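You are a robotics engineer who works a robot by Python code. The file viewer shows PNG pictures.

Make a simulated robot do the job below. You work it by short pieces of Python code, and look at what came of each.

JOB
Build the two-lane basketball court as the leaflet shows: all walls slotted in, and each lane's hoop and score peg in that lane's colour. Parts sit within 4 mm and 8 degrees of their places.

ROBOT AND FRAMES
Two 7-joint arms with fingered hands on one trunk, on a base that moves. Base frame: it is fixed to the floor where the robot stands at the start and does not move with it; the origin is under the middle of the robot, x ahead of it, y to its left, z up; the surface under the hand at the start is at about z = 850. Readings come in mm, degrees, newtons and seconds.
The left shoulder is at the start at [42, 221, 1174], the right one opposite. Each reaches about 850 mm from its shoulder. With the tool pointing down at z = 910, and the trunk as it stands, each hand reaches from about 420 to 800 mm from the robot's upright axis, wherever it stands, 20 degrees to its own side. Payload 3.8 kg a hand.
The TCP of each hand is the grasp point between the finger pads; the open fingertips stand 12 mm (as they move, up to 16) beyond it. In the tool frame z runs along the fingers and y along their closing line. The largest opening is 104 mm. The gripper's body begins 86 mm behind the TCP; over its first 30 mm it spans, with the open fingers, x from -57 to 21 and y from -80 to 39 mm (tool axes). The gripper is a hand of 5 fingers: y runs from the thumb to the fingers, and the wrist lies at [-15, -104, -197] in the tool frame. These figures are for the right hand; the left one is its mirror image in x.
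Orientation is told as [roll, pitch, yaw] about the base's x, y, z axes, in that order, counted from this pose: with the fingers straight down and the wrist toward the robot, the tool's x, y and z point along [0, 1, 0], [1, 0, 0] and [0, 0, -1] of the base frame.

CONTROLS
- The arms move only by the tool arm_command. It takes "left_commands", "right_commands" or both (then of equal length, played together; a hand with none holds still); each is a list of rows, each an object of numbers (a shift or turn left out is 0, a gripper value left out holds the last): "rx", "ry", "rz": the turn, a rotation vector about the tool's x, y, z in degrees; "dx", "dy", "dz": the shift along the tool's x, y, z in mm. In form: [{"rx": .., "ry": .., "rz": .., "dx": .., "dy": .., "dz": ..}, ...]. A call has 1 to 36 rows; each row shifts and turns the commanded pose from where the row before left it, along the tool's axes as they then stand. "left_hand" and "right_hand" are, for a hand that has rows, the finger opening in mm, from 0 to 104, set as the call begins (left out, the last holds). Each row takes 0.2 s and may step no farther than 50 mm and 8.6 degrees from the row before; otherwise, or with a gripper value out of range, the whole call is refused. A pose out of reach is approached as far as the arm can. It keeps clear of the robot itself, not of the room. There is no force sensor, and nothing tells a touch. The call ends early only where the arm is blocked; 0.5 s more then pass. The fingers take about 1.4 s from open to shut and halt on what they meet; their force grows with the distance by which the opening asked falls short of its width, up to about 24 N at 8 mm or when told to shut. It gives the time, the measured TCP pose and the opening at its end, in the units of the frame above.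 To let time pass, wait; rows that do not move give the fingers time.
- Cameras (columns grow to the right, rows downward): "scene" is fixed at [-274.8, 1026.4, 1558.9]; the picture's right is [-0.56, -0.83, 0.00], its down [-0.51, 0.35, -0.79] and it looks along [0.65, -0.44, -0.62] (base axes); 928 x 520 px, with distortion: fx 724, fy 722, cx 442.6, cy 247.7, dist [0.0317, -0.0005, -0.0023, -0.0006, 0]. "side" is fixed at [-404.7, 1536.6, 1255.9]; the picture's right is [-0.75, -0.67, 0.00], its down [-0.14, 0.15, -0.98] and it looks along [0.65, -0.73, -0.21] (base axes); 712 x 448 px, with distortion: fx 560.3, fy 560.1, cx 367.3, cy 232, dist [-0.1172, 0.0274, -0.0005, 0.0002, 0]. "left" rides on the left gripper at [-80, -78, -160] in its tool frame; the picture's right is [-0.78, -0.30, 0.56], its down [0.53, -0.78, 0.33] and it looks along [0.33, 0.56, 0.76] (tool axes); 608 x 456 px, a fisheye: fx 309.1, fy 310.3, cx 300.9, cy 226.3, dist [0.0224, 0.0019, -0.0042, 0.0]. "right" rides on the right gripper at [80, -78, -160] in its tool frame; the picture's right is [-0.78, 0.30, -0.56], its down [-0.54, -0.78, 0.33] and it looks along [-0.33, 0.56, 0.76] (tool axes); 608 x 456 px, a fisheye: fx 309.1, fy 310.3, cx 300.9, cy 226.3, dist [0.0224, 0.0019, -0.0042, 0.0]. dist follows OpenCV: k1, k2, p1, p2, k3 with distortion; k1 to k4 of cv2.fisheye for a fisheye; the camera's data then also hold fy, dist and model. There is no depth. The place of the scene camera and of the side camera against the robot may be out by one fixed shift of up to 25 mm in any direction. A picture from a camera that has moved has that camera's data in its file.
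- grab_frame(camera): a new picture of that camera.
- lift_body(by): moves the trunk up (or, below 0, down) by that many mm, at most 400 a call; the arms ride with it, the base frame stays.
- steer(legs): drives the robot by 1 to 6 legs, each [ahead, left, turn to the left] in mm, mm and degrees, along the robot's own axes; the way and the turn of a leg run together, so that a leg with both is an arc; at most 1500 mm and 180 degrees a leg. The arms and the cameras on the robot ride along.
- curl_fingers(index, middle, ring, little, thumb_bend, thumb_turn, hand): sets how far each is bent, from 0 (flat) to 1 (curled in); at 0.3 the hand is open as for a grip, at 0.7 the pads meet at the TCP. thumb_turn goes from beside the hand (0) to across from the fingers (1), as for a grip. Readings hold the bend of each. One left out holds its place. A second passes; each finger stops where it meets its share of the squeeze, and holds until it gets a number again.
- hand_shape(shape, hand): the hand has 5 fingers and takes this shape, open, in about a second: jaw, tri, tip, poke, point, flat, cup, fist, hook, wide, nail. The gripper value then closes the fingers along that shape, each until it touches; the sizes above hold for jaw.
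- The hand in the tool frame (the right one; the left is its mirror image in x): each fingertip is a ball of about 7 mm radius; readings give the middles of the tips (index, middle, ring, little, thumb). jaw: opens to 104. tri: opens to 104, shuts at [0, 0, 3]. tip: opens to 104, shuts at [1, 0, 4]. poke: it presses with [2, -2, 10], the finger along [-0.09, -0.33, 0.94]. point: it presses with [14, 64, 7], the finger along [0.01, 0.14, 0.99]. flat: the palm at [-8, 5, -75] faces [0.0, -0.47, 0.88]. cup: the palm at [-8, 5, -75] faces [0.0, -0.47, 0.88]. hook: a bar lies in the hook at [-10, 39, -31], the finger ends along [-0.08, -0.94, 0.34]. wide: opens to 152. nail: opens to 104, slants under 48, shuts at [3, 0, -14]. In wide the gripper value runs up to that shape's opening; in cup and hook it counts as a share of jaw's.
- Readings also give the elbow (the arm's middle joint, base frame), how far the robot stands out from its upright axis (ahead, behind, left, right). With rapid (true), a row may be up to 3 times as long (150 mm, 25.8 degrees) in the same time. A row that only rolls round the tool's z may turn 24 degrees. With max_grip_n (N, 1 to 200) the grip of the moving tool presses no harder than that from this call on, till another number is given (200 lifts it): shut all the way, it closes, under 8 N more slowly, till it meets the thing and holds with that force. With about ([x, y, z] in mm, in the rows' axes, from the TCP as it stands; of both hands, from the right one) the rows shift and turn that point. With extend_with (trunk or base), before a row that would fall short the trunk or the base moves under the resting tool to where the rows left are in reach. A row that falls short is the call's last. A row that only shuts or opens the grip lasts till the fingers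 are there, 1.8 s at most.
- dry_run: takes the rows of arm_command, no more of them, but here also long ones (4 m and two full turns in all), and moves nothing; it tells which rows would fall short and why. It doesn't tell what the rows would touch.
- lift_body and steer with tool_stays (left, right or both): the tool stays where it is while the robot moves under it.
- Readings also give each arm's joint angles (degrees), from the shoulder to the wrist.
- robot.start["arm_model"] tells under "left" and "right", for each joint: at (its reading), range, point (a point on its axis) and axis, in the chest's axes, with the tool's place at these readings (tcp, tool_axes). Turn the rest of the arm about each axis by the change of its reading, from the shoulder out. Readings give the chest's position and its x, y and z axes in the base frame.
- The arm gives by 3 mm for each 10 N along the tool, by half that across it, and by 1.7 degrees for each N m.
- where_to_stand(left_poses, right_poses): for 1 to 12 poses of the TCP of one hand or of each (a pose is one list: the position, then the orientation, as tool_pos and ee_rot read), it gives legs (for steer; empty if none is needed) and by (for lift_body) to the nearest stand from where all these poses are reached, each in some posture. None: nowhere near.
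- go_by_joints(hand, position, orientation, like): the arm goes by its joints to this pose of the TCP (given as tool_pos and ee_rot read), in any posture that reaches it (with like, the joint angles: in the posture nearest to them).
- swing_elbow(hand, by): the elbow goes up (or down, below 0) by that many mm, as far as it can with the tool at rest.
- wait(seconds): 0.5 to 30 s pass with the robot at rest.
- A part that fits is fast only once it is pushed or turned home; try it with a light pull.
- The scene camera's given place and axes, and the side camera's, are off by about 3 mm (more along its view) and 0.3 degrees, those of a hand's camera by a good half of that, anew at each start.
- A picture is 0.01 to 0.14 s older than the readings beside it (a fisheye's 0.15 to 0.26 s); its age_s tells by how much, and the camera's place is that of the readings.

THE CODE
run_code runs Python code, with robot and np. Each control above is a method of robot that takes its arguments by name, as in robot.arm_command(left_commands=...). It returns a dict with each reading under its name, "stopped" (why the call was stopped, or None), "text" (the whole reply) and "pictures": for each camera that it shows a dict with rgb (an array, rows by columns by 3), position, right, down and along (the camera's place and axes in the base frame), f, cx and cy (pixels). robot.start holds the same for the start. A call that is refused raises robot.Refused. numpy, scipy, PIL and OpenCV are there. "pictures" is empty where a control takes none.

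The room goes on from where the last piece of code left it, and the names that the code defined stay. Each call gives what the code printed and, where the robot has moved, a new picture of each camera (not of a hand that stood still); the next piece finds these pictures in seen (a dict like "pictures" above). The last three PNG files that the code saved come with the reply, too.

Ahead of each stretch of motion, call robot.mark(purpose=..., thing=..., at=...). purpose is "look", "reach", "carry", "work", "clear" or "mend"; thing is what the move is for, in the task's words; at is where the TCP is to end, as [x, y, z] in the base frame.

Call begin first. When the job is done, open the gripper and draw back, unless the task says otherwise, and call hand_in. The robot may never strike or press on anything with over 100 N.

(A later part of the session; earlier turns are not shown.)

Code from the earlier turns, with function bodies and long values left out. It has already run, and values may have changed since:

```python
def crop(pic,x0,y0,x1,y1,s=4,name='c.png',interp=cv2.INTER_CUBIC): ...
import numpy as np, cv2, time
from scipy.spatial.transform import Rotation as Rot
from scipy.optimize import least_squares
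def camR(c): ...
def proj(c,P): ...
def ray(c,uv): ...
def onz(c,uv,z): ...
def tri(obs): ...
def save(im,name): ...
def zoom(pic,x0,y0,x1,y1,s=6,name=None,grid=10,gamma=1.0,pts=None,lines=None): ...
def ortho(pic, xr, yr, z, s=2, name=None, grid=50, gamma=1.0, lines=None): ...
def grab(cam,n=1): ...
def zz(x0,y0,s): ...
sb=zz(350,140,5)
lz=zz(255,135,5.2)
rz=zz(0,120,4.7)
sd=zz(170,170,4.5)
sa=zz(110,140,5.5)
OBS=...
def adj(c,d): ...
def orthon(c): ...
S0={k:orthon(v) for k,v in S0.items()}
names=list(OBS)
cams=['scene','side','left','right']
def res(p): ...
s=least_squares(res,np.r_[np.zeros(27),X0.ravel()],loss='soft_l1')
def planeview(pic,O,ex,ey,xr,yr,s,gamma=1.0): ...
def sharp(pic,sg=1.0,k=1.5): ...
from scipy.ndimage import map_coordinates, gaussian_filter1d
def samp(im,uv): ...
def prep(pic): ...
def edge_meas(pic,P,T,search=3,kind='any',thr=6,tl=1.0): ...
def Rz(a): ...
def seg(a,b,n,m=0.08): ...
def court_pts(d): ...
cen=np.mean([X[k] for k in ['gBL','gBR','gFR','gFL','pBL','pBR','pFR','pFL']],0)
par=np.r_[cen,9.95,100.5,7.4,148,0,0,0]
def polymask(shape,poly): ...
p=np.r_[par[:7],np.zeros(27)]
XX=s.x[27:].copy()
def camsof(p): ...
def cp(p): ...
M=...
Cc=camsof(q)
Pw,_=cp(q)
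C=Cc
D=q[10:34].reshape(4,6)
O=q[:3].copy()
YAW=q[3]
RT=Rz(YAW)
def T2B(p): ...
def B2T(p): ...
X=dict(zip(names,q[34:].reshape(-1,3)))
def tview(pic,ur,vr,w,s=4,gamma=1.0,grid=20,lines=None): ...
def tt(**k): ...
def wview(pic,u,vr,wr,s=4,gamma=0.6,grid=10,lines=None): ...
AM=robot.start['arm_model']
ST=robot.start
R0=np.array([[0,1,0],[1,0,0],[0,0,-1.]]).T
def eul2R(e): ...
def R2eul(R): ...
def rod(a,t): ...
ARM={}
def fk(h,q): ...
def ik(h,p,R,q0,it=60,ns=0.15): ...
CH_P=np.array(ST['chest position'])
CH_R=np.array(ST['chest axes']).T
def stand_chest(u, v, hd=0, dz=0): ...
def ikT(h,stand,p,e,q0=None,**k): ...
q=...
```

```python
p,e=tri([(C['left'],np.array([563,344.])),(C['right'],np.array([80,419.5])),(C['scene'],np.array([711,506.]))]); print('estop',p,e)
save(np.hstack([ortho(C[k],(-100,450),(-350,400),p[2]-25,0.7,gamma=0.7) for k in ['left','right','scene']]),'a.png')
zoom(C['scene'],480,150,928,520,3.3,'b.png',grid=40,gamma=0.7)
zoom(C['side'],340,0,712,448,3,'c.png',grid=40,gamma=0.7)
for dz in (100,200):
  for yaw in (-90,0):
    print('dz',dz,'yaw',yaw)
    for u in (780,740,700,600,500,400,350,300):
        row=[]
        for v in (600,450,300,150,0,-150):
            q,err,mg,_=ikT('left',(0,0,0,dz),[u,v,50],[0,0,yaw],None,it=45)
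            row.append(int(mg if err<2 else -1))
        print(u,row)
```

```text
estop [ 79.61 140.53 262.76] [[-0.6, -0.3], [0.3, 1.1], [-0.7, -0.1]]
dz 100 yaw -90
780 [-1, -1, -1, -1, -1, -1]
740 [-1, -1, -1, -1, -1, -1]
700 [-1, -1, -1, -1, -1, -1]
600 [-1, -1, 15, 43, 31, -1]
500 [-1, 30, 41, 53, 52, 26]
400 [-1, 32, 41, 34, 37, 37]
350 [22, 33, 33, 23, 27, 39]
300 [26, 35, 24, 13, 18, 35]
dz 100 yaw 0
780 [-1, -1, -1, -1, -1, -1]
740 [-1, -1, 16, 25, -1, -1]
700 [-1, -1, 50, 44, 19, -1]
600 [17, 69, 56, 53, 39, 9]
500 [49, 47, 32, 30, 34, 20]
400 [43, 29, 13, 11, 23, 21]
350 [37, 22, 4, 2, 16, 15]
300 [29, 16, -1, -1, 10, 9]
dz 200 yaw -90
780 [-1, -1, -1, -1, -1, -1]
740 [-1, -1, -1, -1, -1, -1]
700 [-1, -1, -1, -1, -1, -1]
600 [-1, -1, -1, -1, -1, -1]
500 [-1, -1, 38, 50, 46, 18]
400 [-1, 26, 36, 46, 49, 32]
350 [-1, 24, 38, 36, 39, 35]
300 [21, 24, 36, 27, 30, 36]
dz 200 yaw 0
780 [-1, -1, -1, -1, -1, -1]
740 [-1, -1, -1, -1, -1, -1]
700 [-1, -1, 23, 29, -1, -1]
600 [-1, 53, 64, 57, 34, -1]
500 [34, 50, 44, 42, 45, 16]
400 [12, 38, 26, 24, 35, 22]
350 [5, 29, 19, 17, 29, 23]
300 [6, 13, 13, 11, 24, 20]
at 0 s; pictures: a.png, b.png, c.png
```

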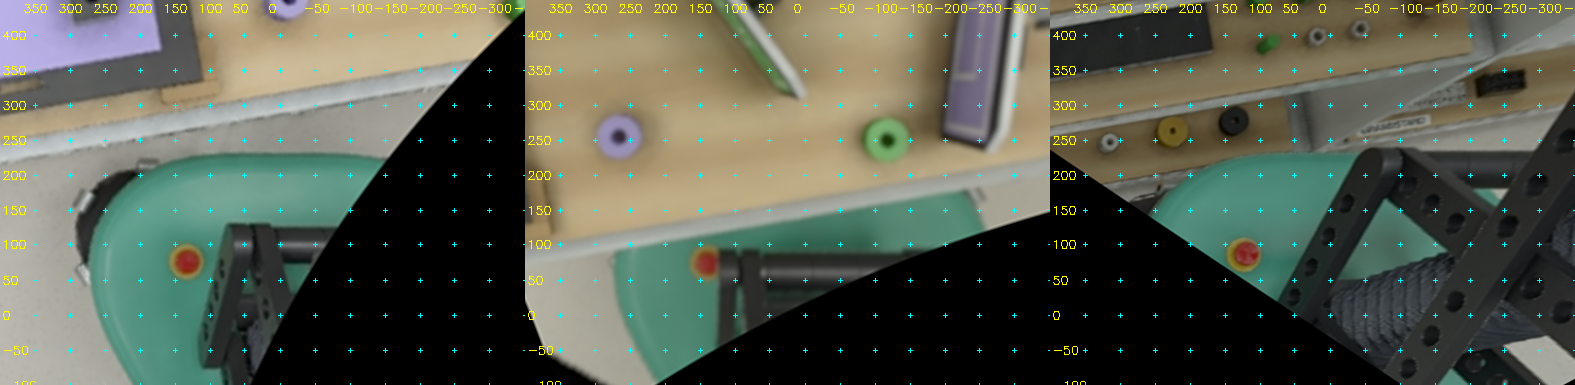

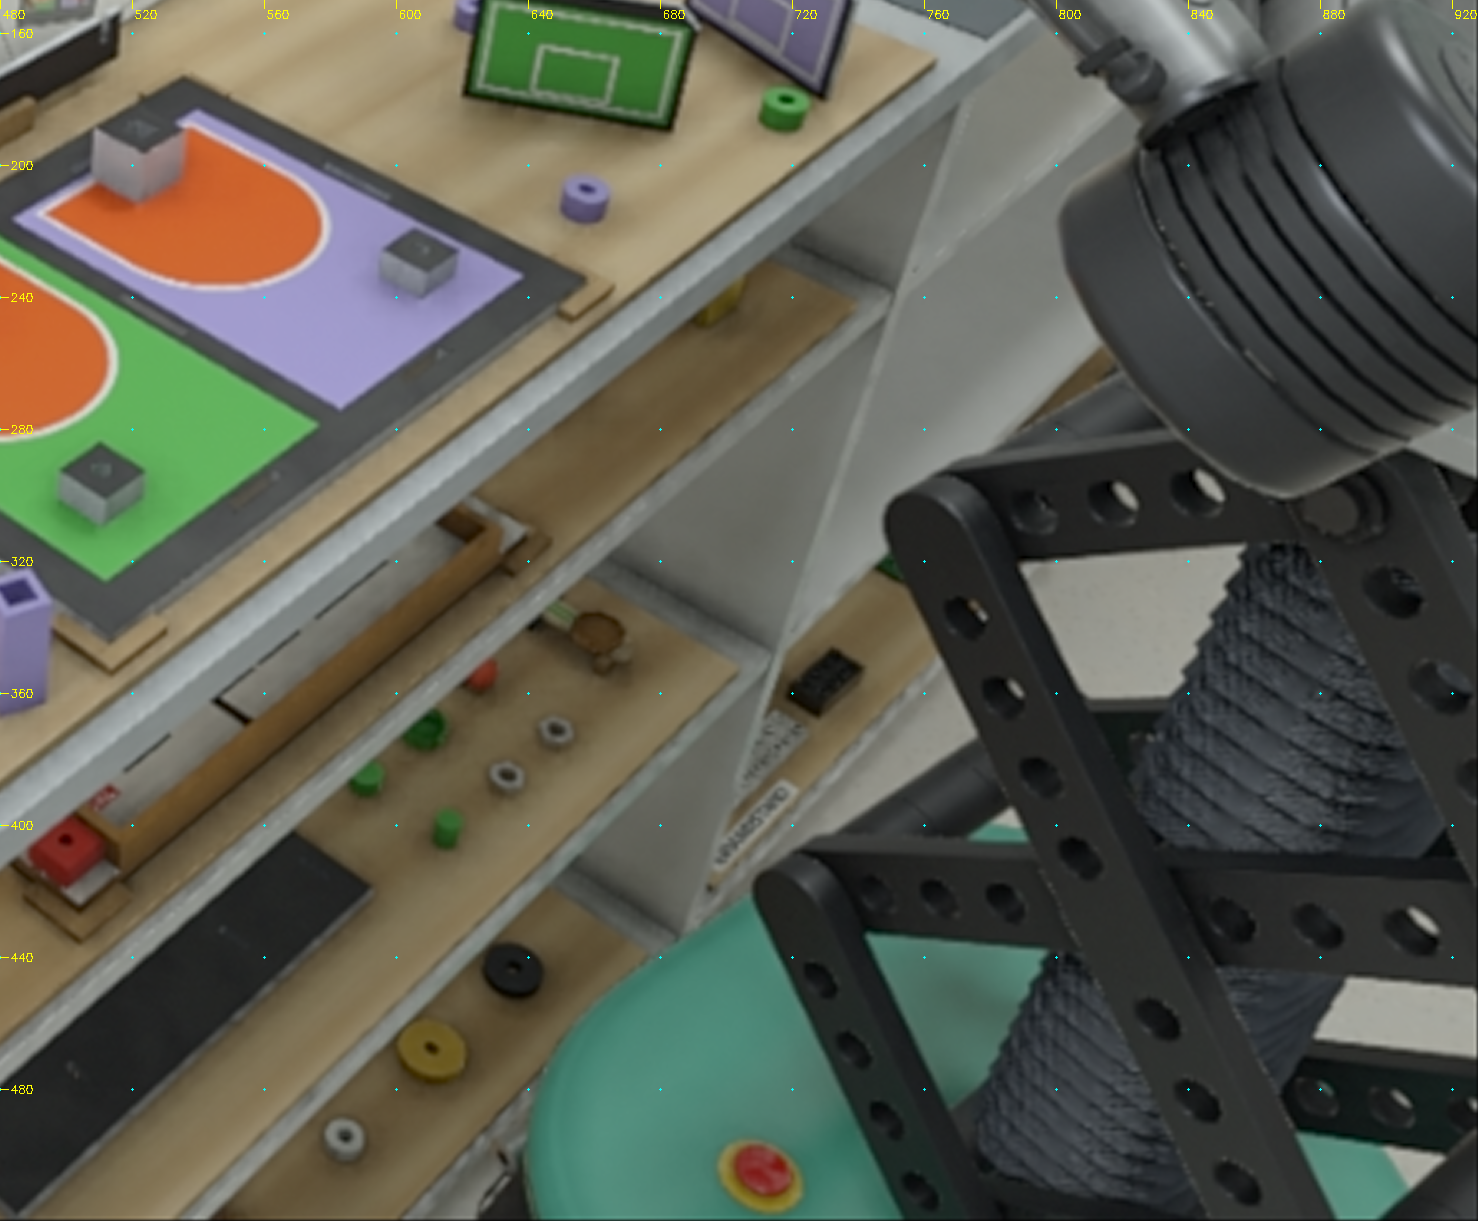

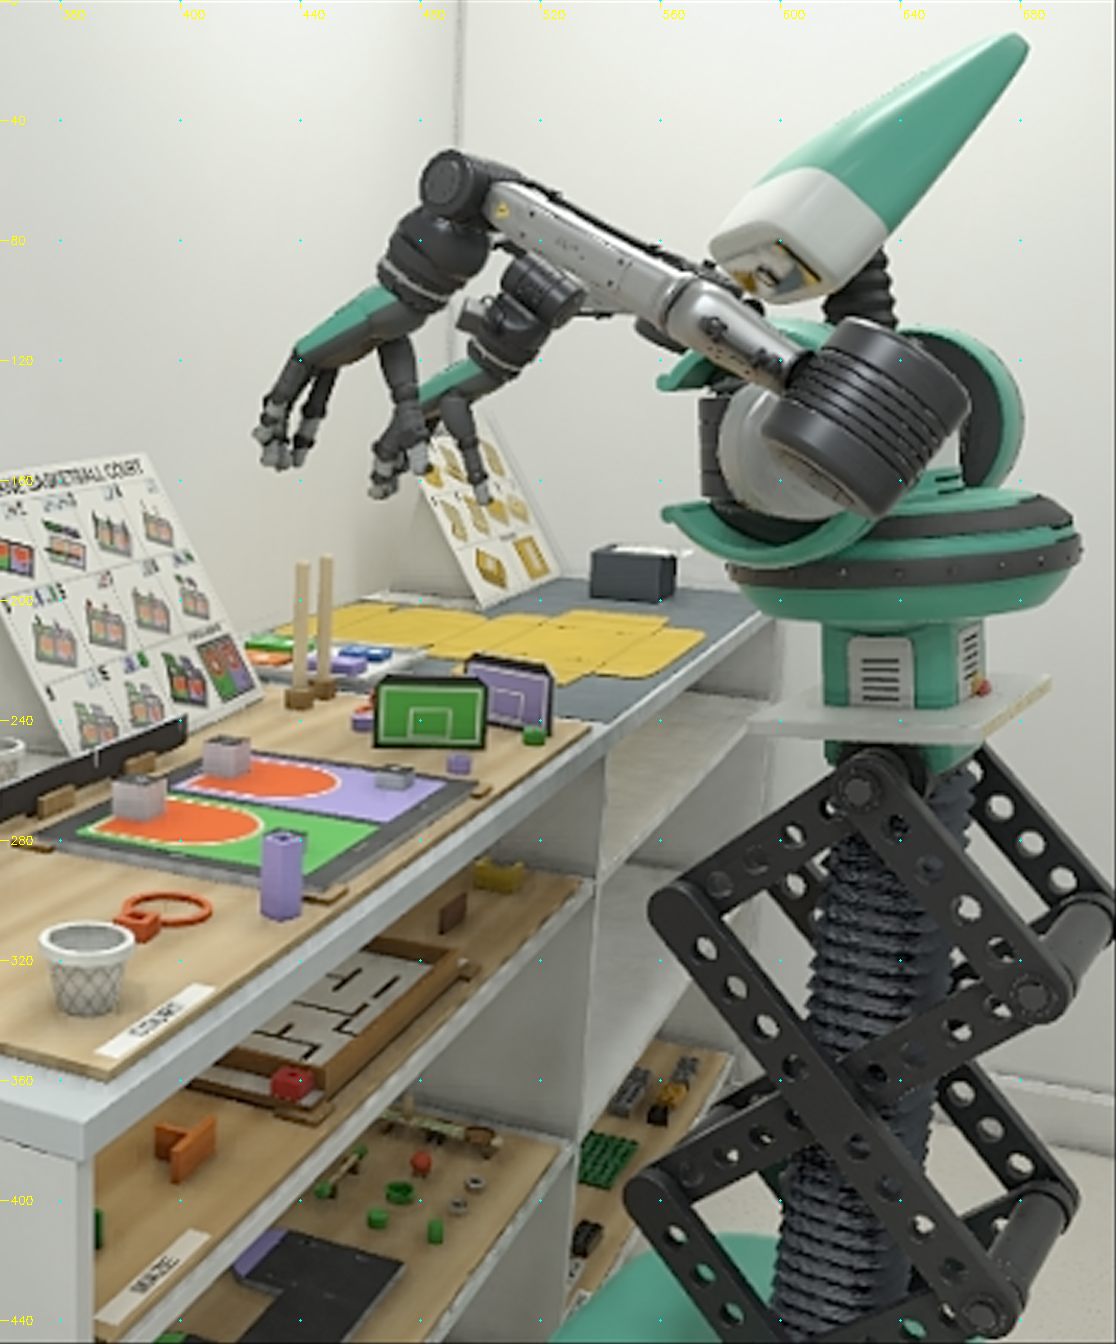

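```python
LIB=r'''
def triangulate(poly):
    P=[np.array(p,float) for p in poly]; idx=list(range(len(P))); out=[]
    cr=lambda a,b:a[0]*b[1]-a[1]*b[0]
    while len(idx)>3:
        for k in range(len(idx)):
            a,b,c=idx[k-1],idx[k],idx[(k+1)%len(idx)]
            if cr(P[b]-P[a],P[c]-P[b])<=1e-9: continue
            if any(cr(P[b]-P[a],P[j]-P[a])>=-1e-9 and cr(P[c]-P[b],P[j]-P[b])>=-1e-9 and cr(P[a]-P[c],P[j]-P[c])>=-1e-9 for j in idx if j not in(a,b,c)): continue
            out.append((a,b,c)); idx.pop(k); break
        else: idx.pop(0)
    out.append(tuple(idx)); return out
_TC={}
class Mesh:
    def __init__(s): s.E=[]; s.T=[]
    def add(s,o): s.E+=o.E; s.T+=o.T; return s
    def edge(s,a,b,n1,n2,l1=None,l2=None,smooth=False,d1=None): s.E.append((np.array(a,float),np.array(b,float),np.array(n1,float),np.array(n2,float),l1,l2,smooth,d1))
def prism(poly,M,o,t0,t1,lf=None,ls=None,key=None):
    """polygon (ccw) in the axes M[:,0],M[:,1], drawn out along M[:,2]; lf, ls: brightness of caps and sides"""
    m=Mesh(); M=np.array(M,float); o=np.array(o,float); n=len(poly); poly=np.array(poly,float)
    A=[o+M@[p[0],p[1],t0] for p in poly]; B=[o+M@[p[0],p[1],t1] for p in poly]; ez=M[:,2]
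    N=[]
    for i in range(n):
        d=poly[(i+1)%n]-poly[i]; N.append(M@np.r_[d[1],-d[0],0]/np.linalg.norm(d))
    for i in range(n):
        j=(i+1)%n
        m.edge(A[i],A[j],-ez,N[i],lf,ls,False,-N[i]); m.edge(B[i],B[j],ez,N[i],lf,ls,False,-N[i])
        if t1-t0>8: m.edge(A[j],B[j],N[i],N[j],ls,ls,N[i]@N[j]>0.85,A[i]-A[j])
        m.T+=[(A[i],A[j],B[j]),(A[i],B[j],B[i])]
    k=key or poly.round(1).tobytes()
    if k not in _TC: _TC[k]=triangulate(poly)
    for a,b,c in _TC[k]: m.T+=[(A[a],A[b],A[c]),(B[a],B[b],B[c])]
    return m
def rect(a,b,c,d): return [(a,c),(b,c),(b,d),(a,d)]
def circ(r,n=32,c=(0,0)): return [(c[0]+r*np.cos(t),c[1]+r*np.sin(t)) for t in np.arange(n)*2*np.pi/n]
def decal(poly,M,o,li=None,lo=None):
    m=Mesh(); M=np.array(M,float); n=len(poly); A=[np.array(o,float)+M@[p[0],p[1],0] for p in poly]
    for i in range(n):
        d=np.array(poly[(i+1)%n],float)-poly[i]; m.edge(A[i],A[(i+1)%n],M[:,2],M[:,2],li,lo,False,M@np.r_[-d[1],d[0],0])
    return m
I3=np.eye(3)
MW=np.array([[0,-1,0],[0,0,1],[-1,0,0.]]).T   # wall axes: along -v, up, toward the robot
def endwall(H,tc,tw,L=168,t=5,nv=156,tab=8,nw=3.1,panel=None):
    P=[(-L,0)]
    for c in (-tc,tc): P+=[(c-tw/2,0),(c-tw/2,-tab),(c+tw/2,-tab),(c+tw/2,0)]
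    P+=[(L,0),(L,H)]
    for c in (nv,0,-nv): P+=[(c+nw,H),(c+nw,H/2),(c-nw,H/2),(c-nw,H)]
    P+=[(-L,H)]
    m=prism(P,MW,[0,0,0],-t/2,t/2,0,1,key='endwall')
    if panel is not None:
        a,b,c,d=panel
        for sg in (1,-1): m.add(decal(rect(*sorted([sg*a,sg*b]),c,d),MW,[-t/2-0.4,0,0],0.5,0))
    return m
MS=np.array([[1,0,0],[0,0,1],[0,-1,0.]]).T   # side wall as it stands in the court
def sidewall(f=-120,b=123,k1=-58,k2=63,h1=30,h2=70,t=5,nu=108,tc=2.5,tw=40,tab=8,nw=3.1):
    P=[(f,0),(-nu-nw,0),(-nu-nw,h1/2),(-nu+nw,h1/2),(-nu+nw,0),(tc-tw/2,0),(tc-tw/2,-tab),(tc+tw/2,-tab),(tc+tw/2,0),(nu-nw,0),(nu-nw,h2/2),(nu+nw,h2/2),(nu+nw,0),(b,0),(b,h2),(k2,h2),(k1,h1),(f,h1)]
    return prism(P,MS,[0,0,0],-t/2,t/2,0,1,key='sidewall')
def poseRT(x): return Rot.from_euler('xyz',x[3:6],degrees=True).as_matrix(),np.array(x[:3],float)
def RTpose(R,t): return np.r_[t,Rot.from_matrix(R).as_euler('xyz',degrees=True)]
def tris(m,x):
    if not m.T: return np.zeros((0,3,3))
    R,t=poseRT(x); return np.array(m.T)@R.T+t
def hidden(c,P,TR,eps=0.8):
    if len(TR)==0 or len(P)==0: return np.zeros(len(P),bool)
    D=P-c; L=np.linalg.norm(D,axis=1); D=D/L[:,None]
    e1=TR[:,1]-TR[:,0]; e2=TR[:,2]-TR[:,0]; s=c-TR[:,0]; q=np.cross(s,e1); nn=np.cross(e2,e1); pp=np.cross(e2,s)
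    a=D@nn.T; a=np.where(np.abs(a)<1e-9,1e-9,a)
    u=(D@pp.T)/a; v=(D@q.T)/a; t=(e2*q).sum(1)[None]/a
    return ((u>1e-6)&(v>1e-6)&(u+v<1-1e-6)&(t>1)&(t<L[:,None]-eps)).any(1)
def caphid(c,P,caps):
    h=np.zeros(len(P),bool)
    for a,b,r in caps:
        n=max(2,int(np.linalg.norm(b-a)/(r*0.5))+1); S=np.linspace(a,b,n)
        D=P-c; L=np.linalg.norm(D,axis=1); D=D/L[:,None]
        t=np.clip(D@(S-c).T,0,L[:,None]); d2=((S-c)**2).sum(1)[None]-2*t*(D@(S-c).T)+t*t
        h|=(d2<r*r).any(1)
    return h
def samples(m,x,pic,occ,caps=(),step=2.5,endpx=1.8):
    """visible edge samples: edge index, place along it, polarity"""
    R,t=poseRT(x); c=B2T(pic['position']); out=[]
    for i,(a,b,n1,n2,l1,l2,sm,d1) in enumerate(m.E):
        A=R@a+t; B=R@b+t; v=c-(A+B)/2; v/=np.linalg.norm(v); f1=(R@n1)@v; f2=(R@n2)@v
        if f1<=0 and f2<=0: continue
        if sm and f1>0 and f2>0: continue
        q=proj(pic,T2B(np.array([A,B,A+R@d1/np.linalg.norm(d1)*0.5]))); Lp=np.linalg.norm(q[1]-q[0])
        if Lp<1e-3: continue
        short=np.linalg.norm(b-a)<7.5 and len(m.E)>0 and getattr(m,'round',False)
        if short: ts=np.array([0.5])
        elif Lp<2*endpx: continue
        else: ts=np.linspace(endpx/Lp,1-endpx/Lp,max(1,int((Lp-2*endpx)/step)+1)) if Lp>2*endpx+step else np.array([0.5])
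        tt_=(q[1]-q[0])/Lp; s1=np.sign((q[2]-q[0])@np.array([-tt_[1],tt_[0]]))   # side of face 1
        pol=0
        if l1 is not None and l2 is not None:
            if f1>0 and f2>0: pol=s1*np.sign(l1-l2)
            elif f1>0: pol=s1*(1 if l1==1 else -1 if l1==0 else 0)
            else: pol=s1*(1 if l2==1 else -1 if l2==0 else 0)
        for u in ts: out.append((i,u,pol))
    if not out: return np.zeros((0,3))
    S=np.array(out); P,_=spts(m,x,S)
    ok=~hidden(c,P,np.concatenate([tris(m,x)]+list(occ)))&~caphid(c,P,caps)
    return S[ok]
def spts(m,x,S):
    R,t=poseRT(x); i=S[:,0].astype(int)
    if not hasattr(m,'AB'): m.AB=np.array([(e[0],e[1]) for e in m.E])
    A=m.AB[i,0]; B=m.AB[i,1]; T=(B-A)/np.linalg.norm(B-A,axis=1)[:,None]
    return (A+(B-A)*S[:,1:2])@R.T+t,T@R.T
def meas(pic,P,T,pol,search,thr):
    m=np.zeros((len(P),2)); n=m.copy(); ok=np.zeros(len(P),bool); st=np.zeros(len(P))
    for k in (-1,0,1):
        w=pol==k
        if w.any(): m[w],n[w],ok[w],st[w]=edge_meas(pic,T2B(P[w]),T[w]@RT.T,search,'any' if k==0 else k,thr)
    return m,n,ok,st
def fitmodel(fn,p0,sig,views,occ=(),caps=(),searches=(3,2,1.3,1.0),thr=7,keep=None,verbose=True,prior=None,step=2.5):
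    """fn(p)->(mesh,pose in the table frame); sig: prior widths (0: fixed)"""
    p0=np.array(p0,float); sig=np.array(sig,float); fr=sig>0; p=p0.copy(); pr=p0 if prior is None else np.array(prior,float)
    for se in searches:
        m,x=fn(p); D={}
        for k,pic in views.items():
            S=samples(m,x,pic,occ,caps,step)
            if len(S)==0: continue
            if keep is not None: S=S[keep(spts(m,np.zeros(6),S)[0],k)]
            if len(S)==0: continue
            P,T=spts(m,x,S); mm,n,ok,st=meas(pic,P,T,S[:,2],se,thr)
            D[k]=(S[ok],mm[ok],n[ok],np.clip(st[ok]/20,0.3,1),len(S))
        def rs(z,split=False):
            pp=p.copy(); pp[fr]=z; m,x=fn(pp); r={}
            for k,(S,mm,n,w,_) in D.items():
                if len(S): r[k]=((proj(views[k],T2B(spts(m,x,S)[0]))-mm)*n).sum(1)*(1 if split else w/0.3)
            if split: return r
            a=np.concatenate(list(r.values())) if r else np.zeros(0); sc=max(1,se/1.3)
            a=np.sign(a)*sc*np.sqrt(np.log1p((a/sc)**2))
            return np.r_[a,(z-pr[fr])/sig[fr]]
        s=least_squares(rs,p[fr],diff_step=None,x_scale=1.0,max_nfev=15); p[fr]=s.x
    sd=np.zeros(len(p)); sd[fr]=np.sqrt(np.diag(np.linalg.inv(s.jac.T@s.jac)))
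    if verbose: print(' fit',np.round(p,2),'\n  sd',np.round(sd,2),{k:(len(v),D[k][4],round(float(np.median(np.abs(v))),2)) for k,v in rs(s.x,True).items()})
    return p
def show(pic,items,name=None,occ=(),caps=(),box=None,size=900,gamma=0.7,pad=14,both=False):
    Q=[]
    for m,x in items:
        S=samples(m,x,pic,occ,caps,step=1.2,endpx=0.3)
        if len(S): Q.append(proj(pic,T2B(spts(m,x,S)[0])))
    Q=np.concatenate(Q) if Q else np.zeros((0,2)); H,W=pic['rgb'].shape[:2]
    if box is None: box=(max(0,Q[:,0].min()-pad),max(0,Q[:,1].min()-pad),min(W,Q[:,0].max()+pad),min(H,Q[:,1].max()+pad))
    s=size/max(box[2]-box[0],box[3]-box[1]); c=zoom(pic,*box,s,grid=0,gamma=gamma); c0=c.copy()
    for q in Q: cv2.circle(c,(int(round((q[0]-box[0])*s*8)),int(round((q[1]-box[1])*s*8))),8,(255,0,255),-1,cv2.LINE_AA,3)
    if both: c=np.hstack([c0,c]) if c.shape[0]>c.shape[1] else np.vstack([c0,c])
    if name: save(c,name)
    return c
def tile(ims,name,cols=2):
    rows=[]
    for i in range(0,len(ims),cols):
        r=ims[i:i+cols]; h=max(a.shape[0] for a in r); rows.append(np.hstack([np.pad(a,((0,h-a.shape[0]),(0,4),(0,0))) for a in r]))
    w=max(r.shape[1] for r in rows); save(np.vstack([np.pad(r,((0,4),(0,w-r.shape[1]),(0,0))) for r in rows]),name)
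'''
exec(LIB)
V0={k:C[k] for k in cams}
SWm=sidewall(); sw0={'sw3':[126,347,-1,0,0,-90],'sw2':[192,347,-1,0,0,-90],'sw1':[258,347,-1,0,0,-90]}
POSE={}
above=lambda P,k:P[:,2]>-0.1
def rail(P,k): return (P[:,2]>10)|((np.abs(P[:,0])>85)&(P[:,2]>-0.1))
occ=[]
for n in ['sw3','sw2','sw1']:
    f=lambda p:(sidewall(f=p[6],b=p[7],k1=p[8],k2=p[9],h1=p[10],h2=p[11],t=p[12],nu=p[13]),p[:6])
    print(n); p=fitmodel(f,np.r_[sw0[n],-120,123,-58,63,30,70,5,108],[5,5,3,2,.1,1,3,3,3,3,2,2,1,1],{k:V0[k] for k in('scene','side')},occ,keep=rail)
    POSE[n]=p[:6]; occ.append(tris(SWm,p[:6]))
f=lambda p:(endwall(p[6],80,40,L=p[7],t=p[8],nv=p[9],panel=p[10:14]),p[:6])
print('bw'); p=fitmodel(f,[333,305,-.5,0,0,0,70,168,5,156,9,147,22,65],[5,5,3,.1,2,1,2,2,1,1,2,2,2,2],{k:V0[k] for k in('scene','side')},occ,keep=lambda P,k:(P[:,2]>10)|((np.abs(P[:,1])>110)&(P[:,2]>-0.1)))
POSE['bw']=p[:6]; BWm=f(p)[0]
f=lambda p:(endwall(p[6],60,30,L=p[7],t=p[8],nv=p[9]),p[:6])
print('fw'); p=fitmodel(f,[167,9.5,-1,0,0,0,30,168,5,156],[5,5,3,.1,2,1,2,2,1,1],V0,occ,keep=lambda P,k:(P[:,2]>10)|(((np.abs(P[:,1])>110)|(np.abs(P[:,1])<30))&(P[:,2]>-0.1)))
POSE['fw']=p[:6]; FWm=f(p)[0]
it=[(SWm,POSE[n]) for n in ['sw3','sw2','sw1']]+[(BWm,POSE['bw']),(FWm,POSE['fw'])]
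show(V0['scene'],it,'a.png',occ,size=1600)
show(V0['side'],it,'b.png',occ,size=1500)
```

```text
sw3
 fit [ 125.46  349.79   -0.3     0.88   -0.03  -90.12 -118.99  123.59  -56.07   61.71   30.1    70.34    5.15  106.42] 
  sd [0.34 0.27 0.35 0.41 0.08 0.1  0.29 0.29 0.54 0.65 0.3  0.5  0.1  0.23] {'scene': (194, 206, 0.08), 'side': (101, 106, 0.22)}
sw2
 fit [ 191.92  350.21   -0.41    1.57   -0.03  -90.1  -118.56  123.91  -55.67   63.11   30.31   71.16    5.3   106.69] 
  sd [0.53 0.33 0.45 0.59 0.09 0.18 0.34 0.34 0.55 0.69 0.35 0.67 0.11 0.28] {'scene': (178, 188, 0.06), 'side': (88, 89, 0.32)}
sw1
 fit [ 257.67  350.01    0.19    2.55   -0.01  -89.96 -119.01  123.11  -56.16   62.36   30.61   71.73    5.42  106.37] 
  sd [0.71 0.33 0.55 0.73 0.09 0.21 0.34 0.34 0.56 0.71 0.4  0.75 0.13 0.27] {'scene': (170, 180, 0.06), 'side': (83, 87, 0.27)}
bw
 fit [333.44 306.15   0.14   0.01  -0.22  -0.    69.83 167.81   5.72 155.05   9.7  146.37  23.1   64.06] 
  sd [0.38 0.13 0.3  0.06 0.35 0.09 0.32 0.15 0.13 0.17 0.13 0.17 0.17 0.31] {'scene': (420, 457, 0.05), 'side': (192, 221, 0.34)}
fw
 fit [167.09  10.26  -0.62  -0.08  -1.7   -0.12  30.27 167.91   5.57 155.11] 
  sd [0.19 0.12 0.23 0.05 0.43 0.04 0.3  0.14 0.07 0.18] {'scene': (177, 186, 0.05), 'side': (65, 69, 0.2), 'left': (185, 186, 0.09), 'right': (112, 190, 0.12)}
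at 0 s; pictures: a.png, b.png
```

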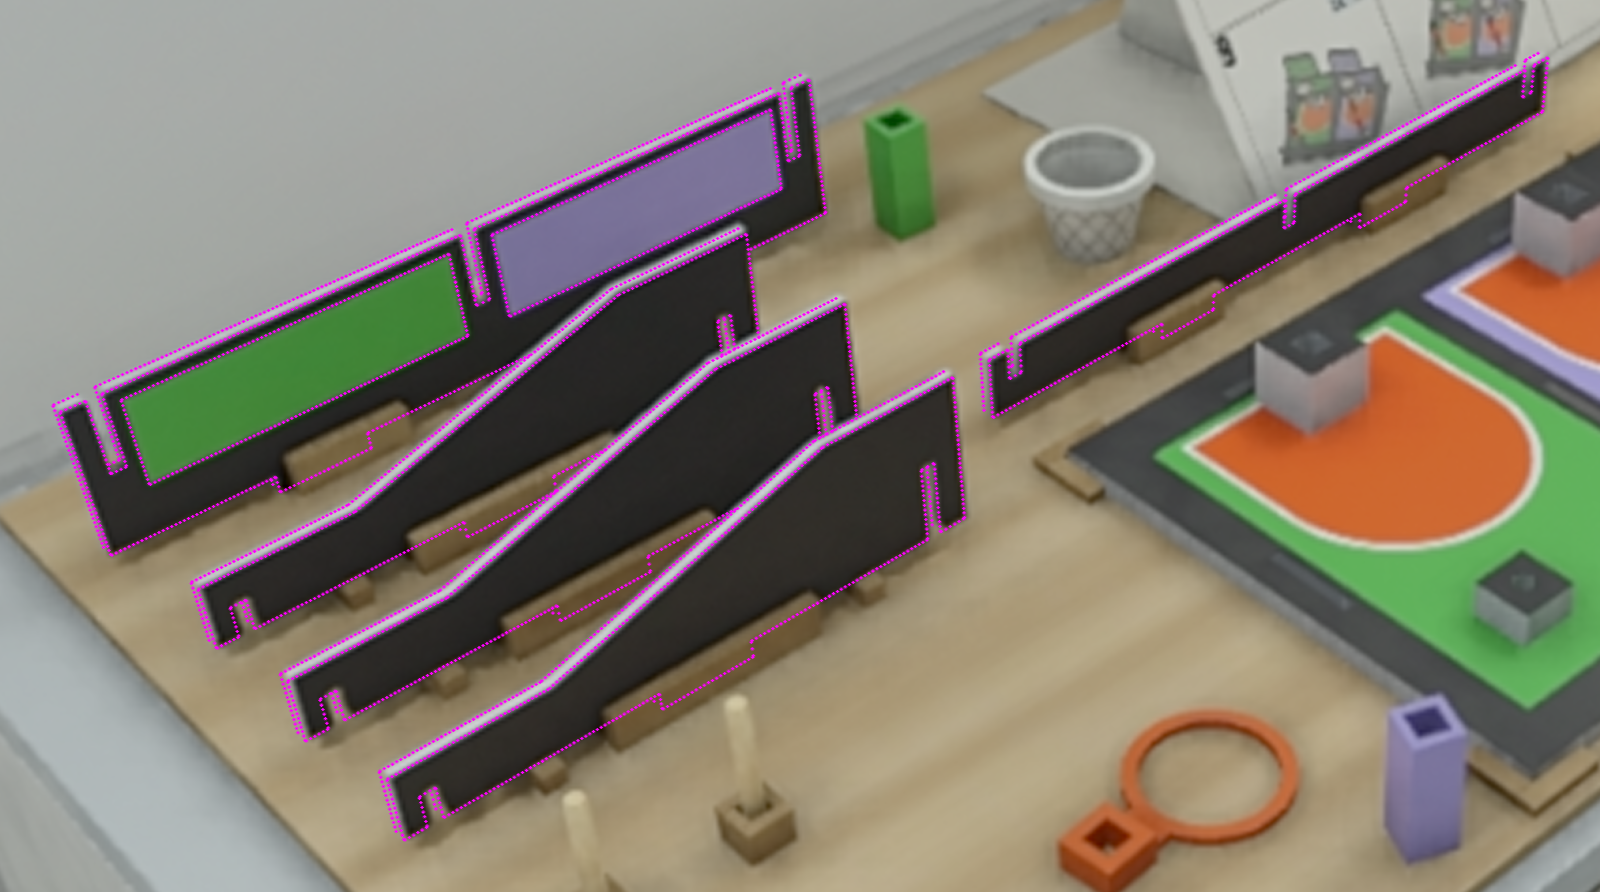

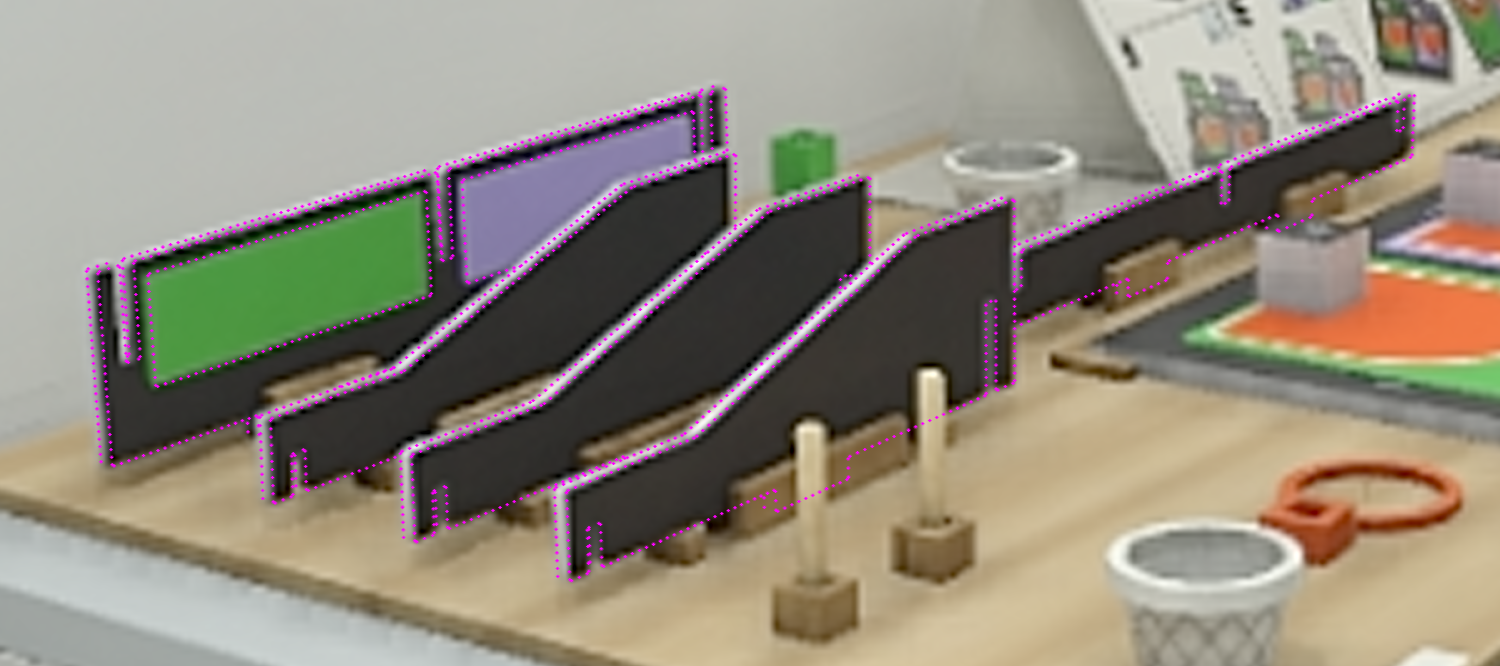

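```python
LIB2=r'''
from scipy.spatial.transform import Slerp
def TP(p,e=(0,0,0)):
    """tool pose from table coordinates"""
    return T2B(p),RT@(eul2R(e) if np.ndim(e)==1 else e)
def toT(P): return B2T(P[0]),R2eul(RT.T@P[1])
def mpose(h,r=None):
    r=r or LAST; return np.array(r[h+'_tool_pos'],float),eul2R(r[h+'_ee_rot'])
def angd(A,B): return np.degrees(Rot.from_matrix(A.T@B).magnitude())
def dense(start,wps):
    """wps: (pose, mm per row, blend mm). gives a fine list of poses and the row time of each"""
    Ps=[start]+[w[0] for w in wps]; n=len(wps)
    L=[max(np.linalg.norm(Ps[i+1][0]-Ps[i][0]),1e-6) for i in range(n)]
    A=[angd(Ps[i][1],Ps[i+1][1]) for i in range(n)]
    V=[min(wps[i][1],L[i]/max(A[i]/7.0,1e-9)) for i in range(n)]
    def at(i,t): return Ps[i][0]+(Ps[i+1][0]-Ps[i][0])*t, Ps[i][1]@Rot.from_rotvec(Rot.from_matrix(Ps[i][1].T@Ps[i+1][1]).as_rotvec()*t).as_matrix()
    B=[0]+[min(wps[i][2] if len(wps[i])>2 else 0,L[i]*(0.5 if i>0 else 0.9),L[i+1]*(0.5 if i+1<n-1 else 0.9)) for i in range(n-1)]+[0]
    out=[start]; sp=[V[0]]
    for i in range(n):
        t0,t1=B[i]/L[i],1-B[i+1]/L[i]
        for t in np.linspace(t0,max(t0,t1),25)[1:]: out.append(at(i,t)); sp.append(V[i])
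        if i<n-1 and B[i+1]>0:
            a=at(i,t1); b=Ps[i+1]; c=at(i+1,B[i+1]/L[i+1])
            ra=Rot.from_matrix(b[1].T@a[1]).as_rotvec(); rc=Rot.from_matrix(b[1].T@c[1]).as_rotvec()
            for t in np.linspace(0,1,20)[1:]:
                out.append(((1-t)**2*a[0]+2*t*(1-t)*b[0]+t*t*c[0],b[1]@Rot.from_rotvec((1-t)**2*ra+t*t*rc).as_matrix())); sp.append(V[i]*(1-t)+V[i+1]*t)
    T=[0]
    for k in range(1,len(out)): T.append(T[-1]+max(np.linalg.norm(out[k][0]-out[k-1][0])/max(sp[k],1e-6),angd(out[k-1][1],out[k][1])/7.0,1e-7))
    return out,np.array(T)
def sample_path(start,wps,N=None):
    out,T=dense(start,wps); tot=T[-1]
    n=N or max(1,int(np.ceil(tot+(1.0 if tot>2 else 0)-1e-3)))
    w=np.ones(n)
    if n>=4: w[0]=0.55; w[-1]=0.45
    ts=np.cumsum(w)/w.sum()*tot; ts[-1]=tot
    P=np.stack([np.interp(ts,T,[o[0][k] for o in out]) for k in range(3)],-1)
    Rs=Slerp(T,Rot.from_matrix([o[1] for o in out]))(np.clip(ts,0,tot)).as_matrix()
    return list(zip(P,Rs))
def torows(start,poses):
    rows=[]; p,R=start
    for p2,R2 in poses:
        d=R.T@(p2-p); rv=np.degrees(Rot.from_matrix(R.T@R2).as_rotvec())
        rows.append({k:round(float(v),4) for k,v in zip(('dx','dy','dz','rx','ry','rz'),np.r_[d,rv])}); p,R=p2,R2
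    return rows
def status(r,hands=('left','right')):
    print('t',r.get('time_s'),'stopped',r.get('stopped'),'chest',r.get('chest position'),'base',r.get('robot x, y, heading'))
    for h in hands:
        p,e=toT(mpose(h,r)); pc,ec=toT(CMD[h])
        print(' ',h,'T',np.round(p,1),np.round(e,1),'off cmd',np.round(p-pc,1),np.round(e-ec,1),'open',r[h+'_gripper_width'],'q',np.round(r[h+'_joint angles']).astype(int).tolist())
def move(left=None,right=None,lh=None,rh=None,dry=False,**kw):
    global LAST
    W={h:w for h,w in (('left',left),('right',right)) if w}
    N=max(len(sample_path(CMD[h],w)) for h,w in W.items())
    PS={h:sample_path(CMD[h],w,N) for h,w in W.items()}
    rows={h:torows(CMD[h],PS[h]) for h in W}
    if dry:
        r=robot.dry_run(**{h+'_commands':rows[h][:36] for h in W}); print(N,'rows;',r['text']); return r
    for a in range(0,N,36):
        args={h+'_commands':rows[h][a:a+36] for h in W}
        if lh is not None and a==0: args['left_hand']=lh
        if rh is not None and a==0: args['right_hand']=rh
        r=robot.arm_command(**args,**kw); LAST=r
        for h in W: CMD[h]=PS[h][min(a+36,N)-1]
        if r['stopped']: print(r['text']); break
    print(N,'rows',end=' '); status(r,list(W)); return r
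def grip(h,w,**kw):
    global LAST
    r=robot.arm_command(**{h+'_commands':[{'dz':0}],h+'_hand':w},**kw); LAST=r; status(r,[h]); print('  tips',r[h+'_fingertips'],r[h+'_bend']); return r
def dryposes(h,poses):
    r=robot.dry_run(**{h+'_commands':torows(CMD[h],poses)}); print(r['text']); return r
'''
exec(LIB2)
LAST=robot.start; CMD={h:mpose(h) for h in ('left','right')}
status(LAST)
print('net back',tt(scene=sb(228,205),side=sd(753,353),right=(16,53)),'net front',tt(scene=(340.5,409),side=sd(895,640),left=(224,444)))
dryposes('left',[TP([150,32,120]),TP([167,32,22]),TP([167,32,85]),TP([-107,22,85]),TP([-107,22,22])])
for st in [(-425,-366,-9.9,0),(-480,-300,0,0),(-520,-200,0,0),(-520,-100,0,0),(-520,0,0,0),(-540,60,0,0)]:
    print(st,[ (int(ikT('left',st,p,[0,0,0])[2]),int(ikT('left',st,p,[0,0,0])[1])) for p in ([167,32,22],[-107,22,85],[-107,22,22])], ikT('left',st,[-107,22,22],[0,0,0])[0])
```

```text
t 0.0 stopped None chest [2.1, 0.3, 1177.5] base [-0.4, 1.2, 0.2]
  left T [-66.3  -1.2 287.3] [ 0.   0.  -9.9] off cmd [0. 0. 0.] [0. 0. 0.] open 103.5 q [91, 125, -50, 130, 110, -78, 11]
  right T [   5.4 -368.5  230.1] [  0.   -0.1 -10. ] off cmd [0. 0. 0.] [0. 0. 0.] open 103.7 q [119, 16, -89, 108, -104, 92, -88]
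net back (array([239.7,  55.8,  29.6]), [[1.1, 1.1], [1.0, 1.3], [1.0, -4.3]]) net front (array([-78.3, 415.2,  31.5]), [[1.9, 2.0], [0.7, 0.1], [-1.8, -1.5]])
left hand would fall short: row 4, 5 (row 4: joint 4 at its end (1 is at the shoulder); short by 22.0 mm and 0.0 degrees; another posture of the arm reaches the last pose; with extend_with the robot looks for a place from which the rows are in reach)
left fingertips at the last pose, as now bent (base frame): [[305.0, 441.0, 889.0], [303.0, 458.0, 888.0], [301.0, 475.0, 892.0], [296.0, 489.0, 911.0], [189.0, 427.0, 890.0]]
(-425, -366, -9.9, 0) [(49, 0), (0, 26), (0, 1)] [ 68.64 138.97 -96.6  144.    57.82 -24.41  35.  ]
(-480, -300, 0, 0) [(59, 0), (1, 0), (3, 0)] [ 69.94 103.04 -84.34 140.27  46.38 -47.    55.91]
(-520, -200, 0, 0) [(55, 0), (3, 0), (6, 0)] [ 63.75  78.63 -74.36 137.8   39.28 -66.72  68.34]
(-520, -100, 0, 0) [(48, 0), (6, 0), (8, 0)] [ 65.28  56.59 -76.41 135.32  33.1  -83.97  77.23]
(-520, 0, 0, 0) [(33, 0), (15, 0), (17, 0)] [ 74.59  35.12 -86.1  126.15  33.33 -92.55  87.87]
(-540, 60, 0, 0) [(16, 0), (23, 0), (22, 0)] [ 78.83  22.55 -88.9  114.57  35.8  -92.22  90.35]
at 0 s; pictures: scene, side
```

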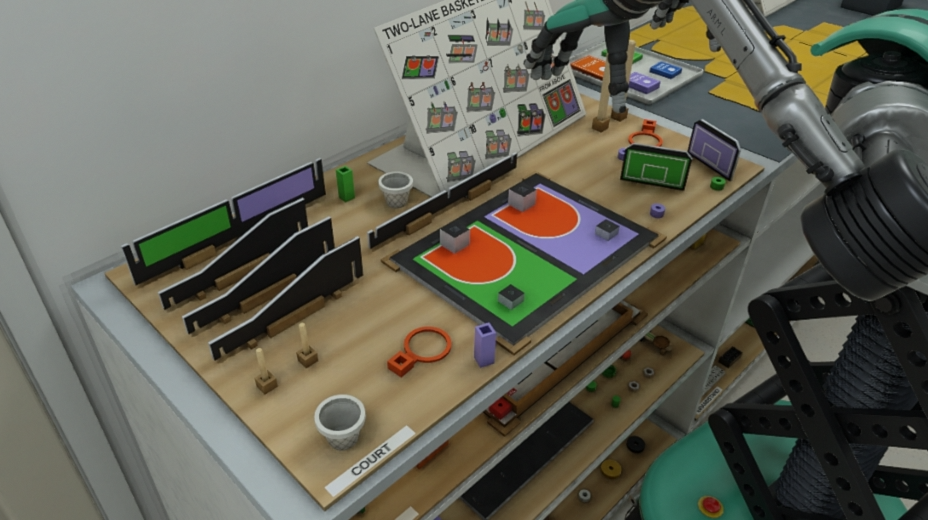

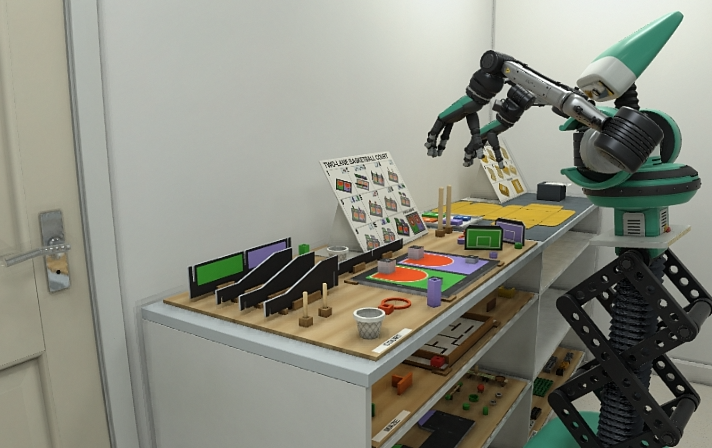

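```python
def drive(u,v,hd=0,stay=None):
    global LAST
    x,y,h=LAST['robot x, y, heading']; d=T2B([u,v,0])[:2]-[x,y]; th=YAW+hd-h
    a=(Rz(-h-th/2)[:2,:2]@d)/np.sinc(np.radians(th)/2/np.pi)
    before={k:mpose(k) for k in CMD}
    r=robot.steer(legs=[[float(a[0]),float(a[1]),float(th)]],**({'tool_stays':stay} if stay else {})); LAST=r
    for k in CMD: CMD[k]=mpose(k)
    print('leg',a,th); status(r); b=r['robot x, y, heading']; print('  stand T',B2T([b[0],b[1],0])[:2],b[2]-YAW,'stands out',r['stands out']); return r
def mark(purpose,thing,pT): robot.mark(purpose=purpose,thing=thing,at=[float(x) for x in np.round(T2B(pT),1)])
mark('reach','front wall',[167,32,22])
r=drive(-535,10,0,'both')
print(r['text'])
```

```text
leg [-141.09  364.48] 9.68600075357617
t 8.7 stopped None chest [-167.4, 355.2, 1179.5] base [-171.4, 355.1, 9.6]
  left T [-65.5   0.2 287.6] [  0.2   0.  -10.1] off cmd [0. 0. 0.] [0. 0. 0.] open 103.5 q [96, 21, -58, 106, 61, -107, 62]
  right T [   5.6 -366.7  229.4] [  0.2   0.2 -10.1] off cmd [0. 0. 0.] [0. 0. 0.] open 103.7 q [114, 75, -90, 101, -104, 76, -143]
  stand T [-533.01   13.36] -0.28600075357616994 stands out [616.0, 378.0, 371.0, 559.0]
time_s: 8.7
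left_tool_pos: [291.4, 422.4, 1157.2]
left_ee_rot: [0.2, 0.0, -0.2]
left_gripper_width: 103.5
left_shape: jaw
left_bend: [0.3, 0.3, 0.3, 0.3, 0.3, 0.97]
left_fingertips: [[-5.8, 58.4, 2.7], [10.6, 59.0, 4.0], [28.1, 59.5, 0.6], [43.0, 57.0, -19.1], [0.2, -58.2, 2.9]]
left_joint angles: [95.5, 21.1, -58.4, 106.1, 60.7, -106.9, 61.6]
left_elbow: [100.1, 706.8, 1186.4]
right_tool_pos: [424.5, 73.2, 1099.0]
right_ee_rot: [0.2, 0.2, -0.2]
right_gripper_width: 103.7
right_shape: jaw
right_bend: [0.3, 0.3, 0.3, 0.3, 0.3, 0.97]
right_fingertips: [[5.9, 57.8, 2.8], [-10.8, 59.5, 4.0], [-27.8, 59.3, 0.0], [-42.7, 56.9, -18.7], [0.3, -59.5, 2.2]]
right_joint angles: [114.1, 74.6, -90.5, 101.3, -103.8, 75.6, -142.7]
right_elbow: [51.1, -109.9, 1207.7]
trunk travel left (down, up): [-251.0, 205.0]
robot x, y, heading: [-171.4, 355.1, 9.6]
stands out: [616.0, 378.0, 371.0, 559.0]
chest position: [-167.4, 355.2, 1179.5]
chest axes: [[0.9803, 0.1626, -0.1118], [-0.1636, 0.9865, 0.0001], [0.1103, 0.0181, 0.9937]]
at 9 s; pictures: scene, side
```

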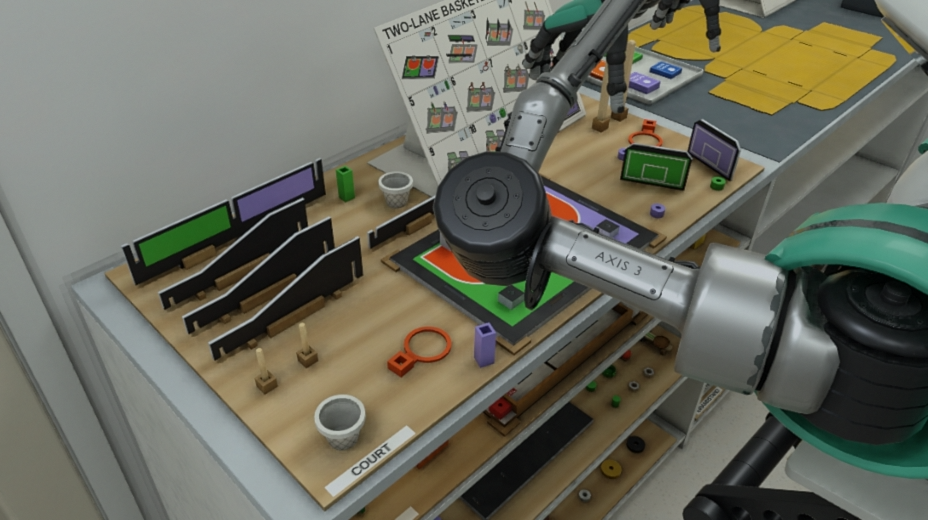

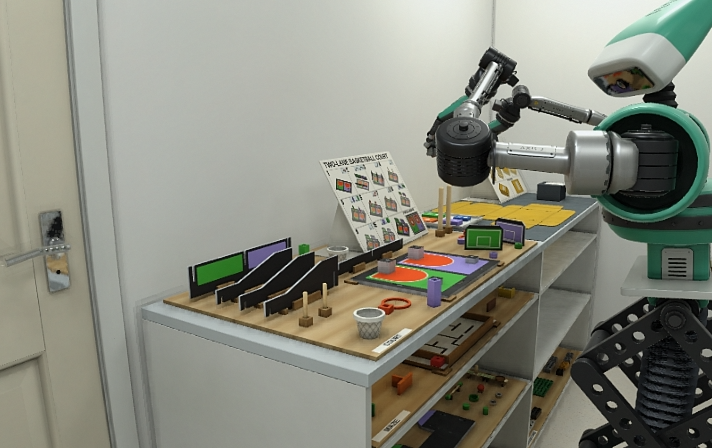

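```python
def shape(h,s):
    global LAST
    r=robot.hand_shape(shape=s,hand=h); LAST=r; print(h,s,r[h+'_gripper_width'],r[h+'_fingertips'],r[h+'_bend']); return r
mark('reach','front wall',[167,32,22])
shape('left','tri')
dryposes('left',[TP([140,32,130]),TP([167,32,70]),TP([167,32,22]),TP([167,32,85]),TP([-107,22,85]),TP([-107,22,22])])
p=grab('left',4); save(zoom(p,0,0,608,456,2,grid=0),'a.png'); print(p['position'],S0['left']['position'])
```

```text
left tri 102.2 [[-7.4, 58.3, 2.6], [8.9, 58.6, 3.5], [25.3, -6.6, -51.2], [35.9, -8.6, -55.5], [0.2, -58.2, 2.9]] [0.31, 0.3, 0.93, 0.92, 0.3, 0.97]
every row is in reach
left fingertips at the last pose, as now bent (base frame): [[306.0, 440.0, 889.0], [304.0, 457.0, 888.0], [236.0, 461.0, 944.0], [232.0, 472.0, 947.0], [189.0, 428.0, 890.0]]
[ 212.1  343.4 1317.7] [ 213.1  340.8 1317.1]
at 10 s; pictures: scene, side, a.png
```

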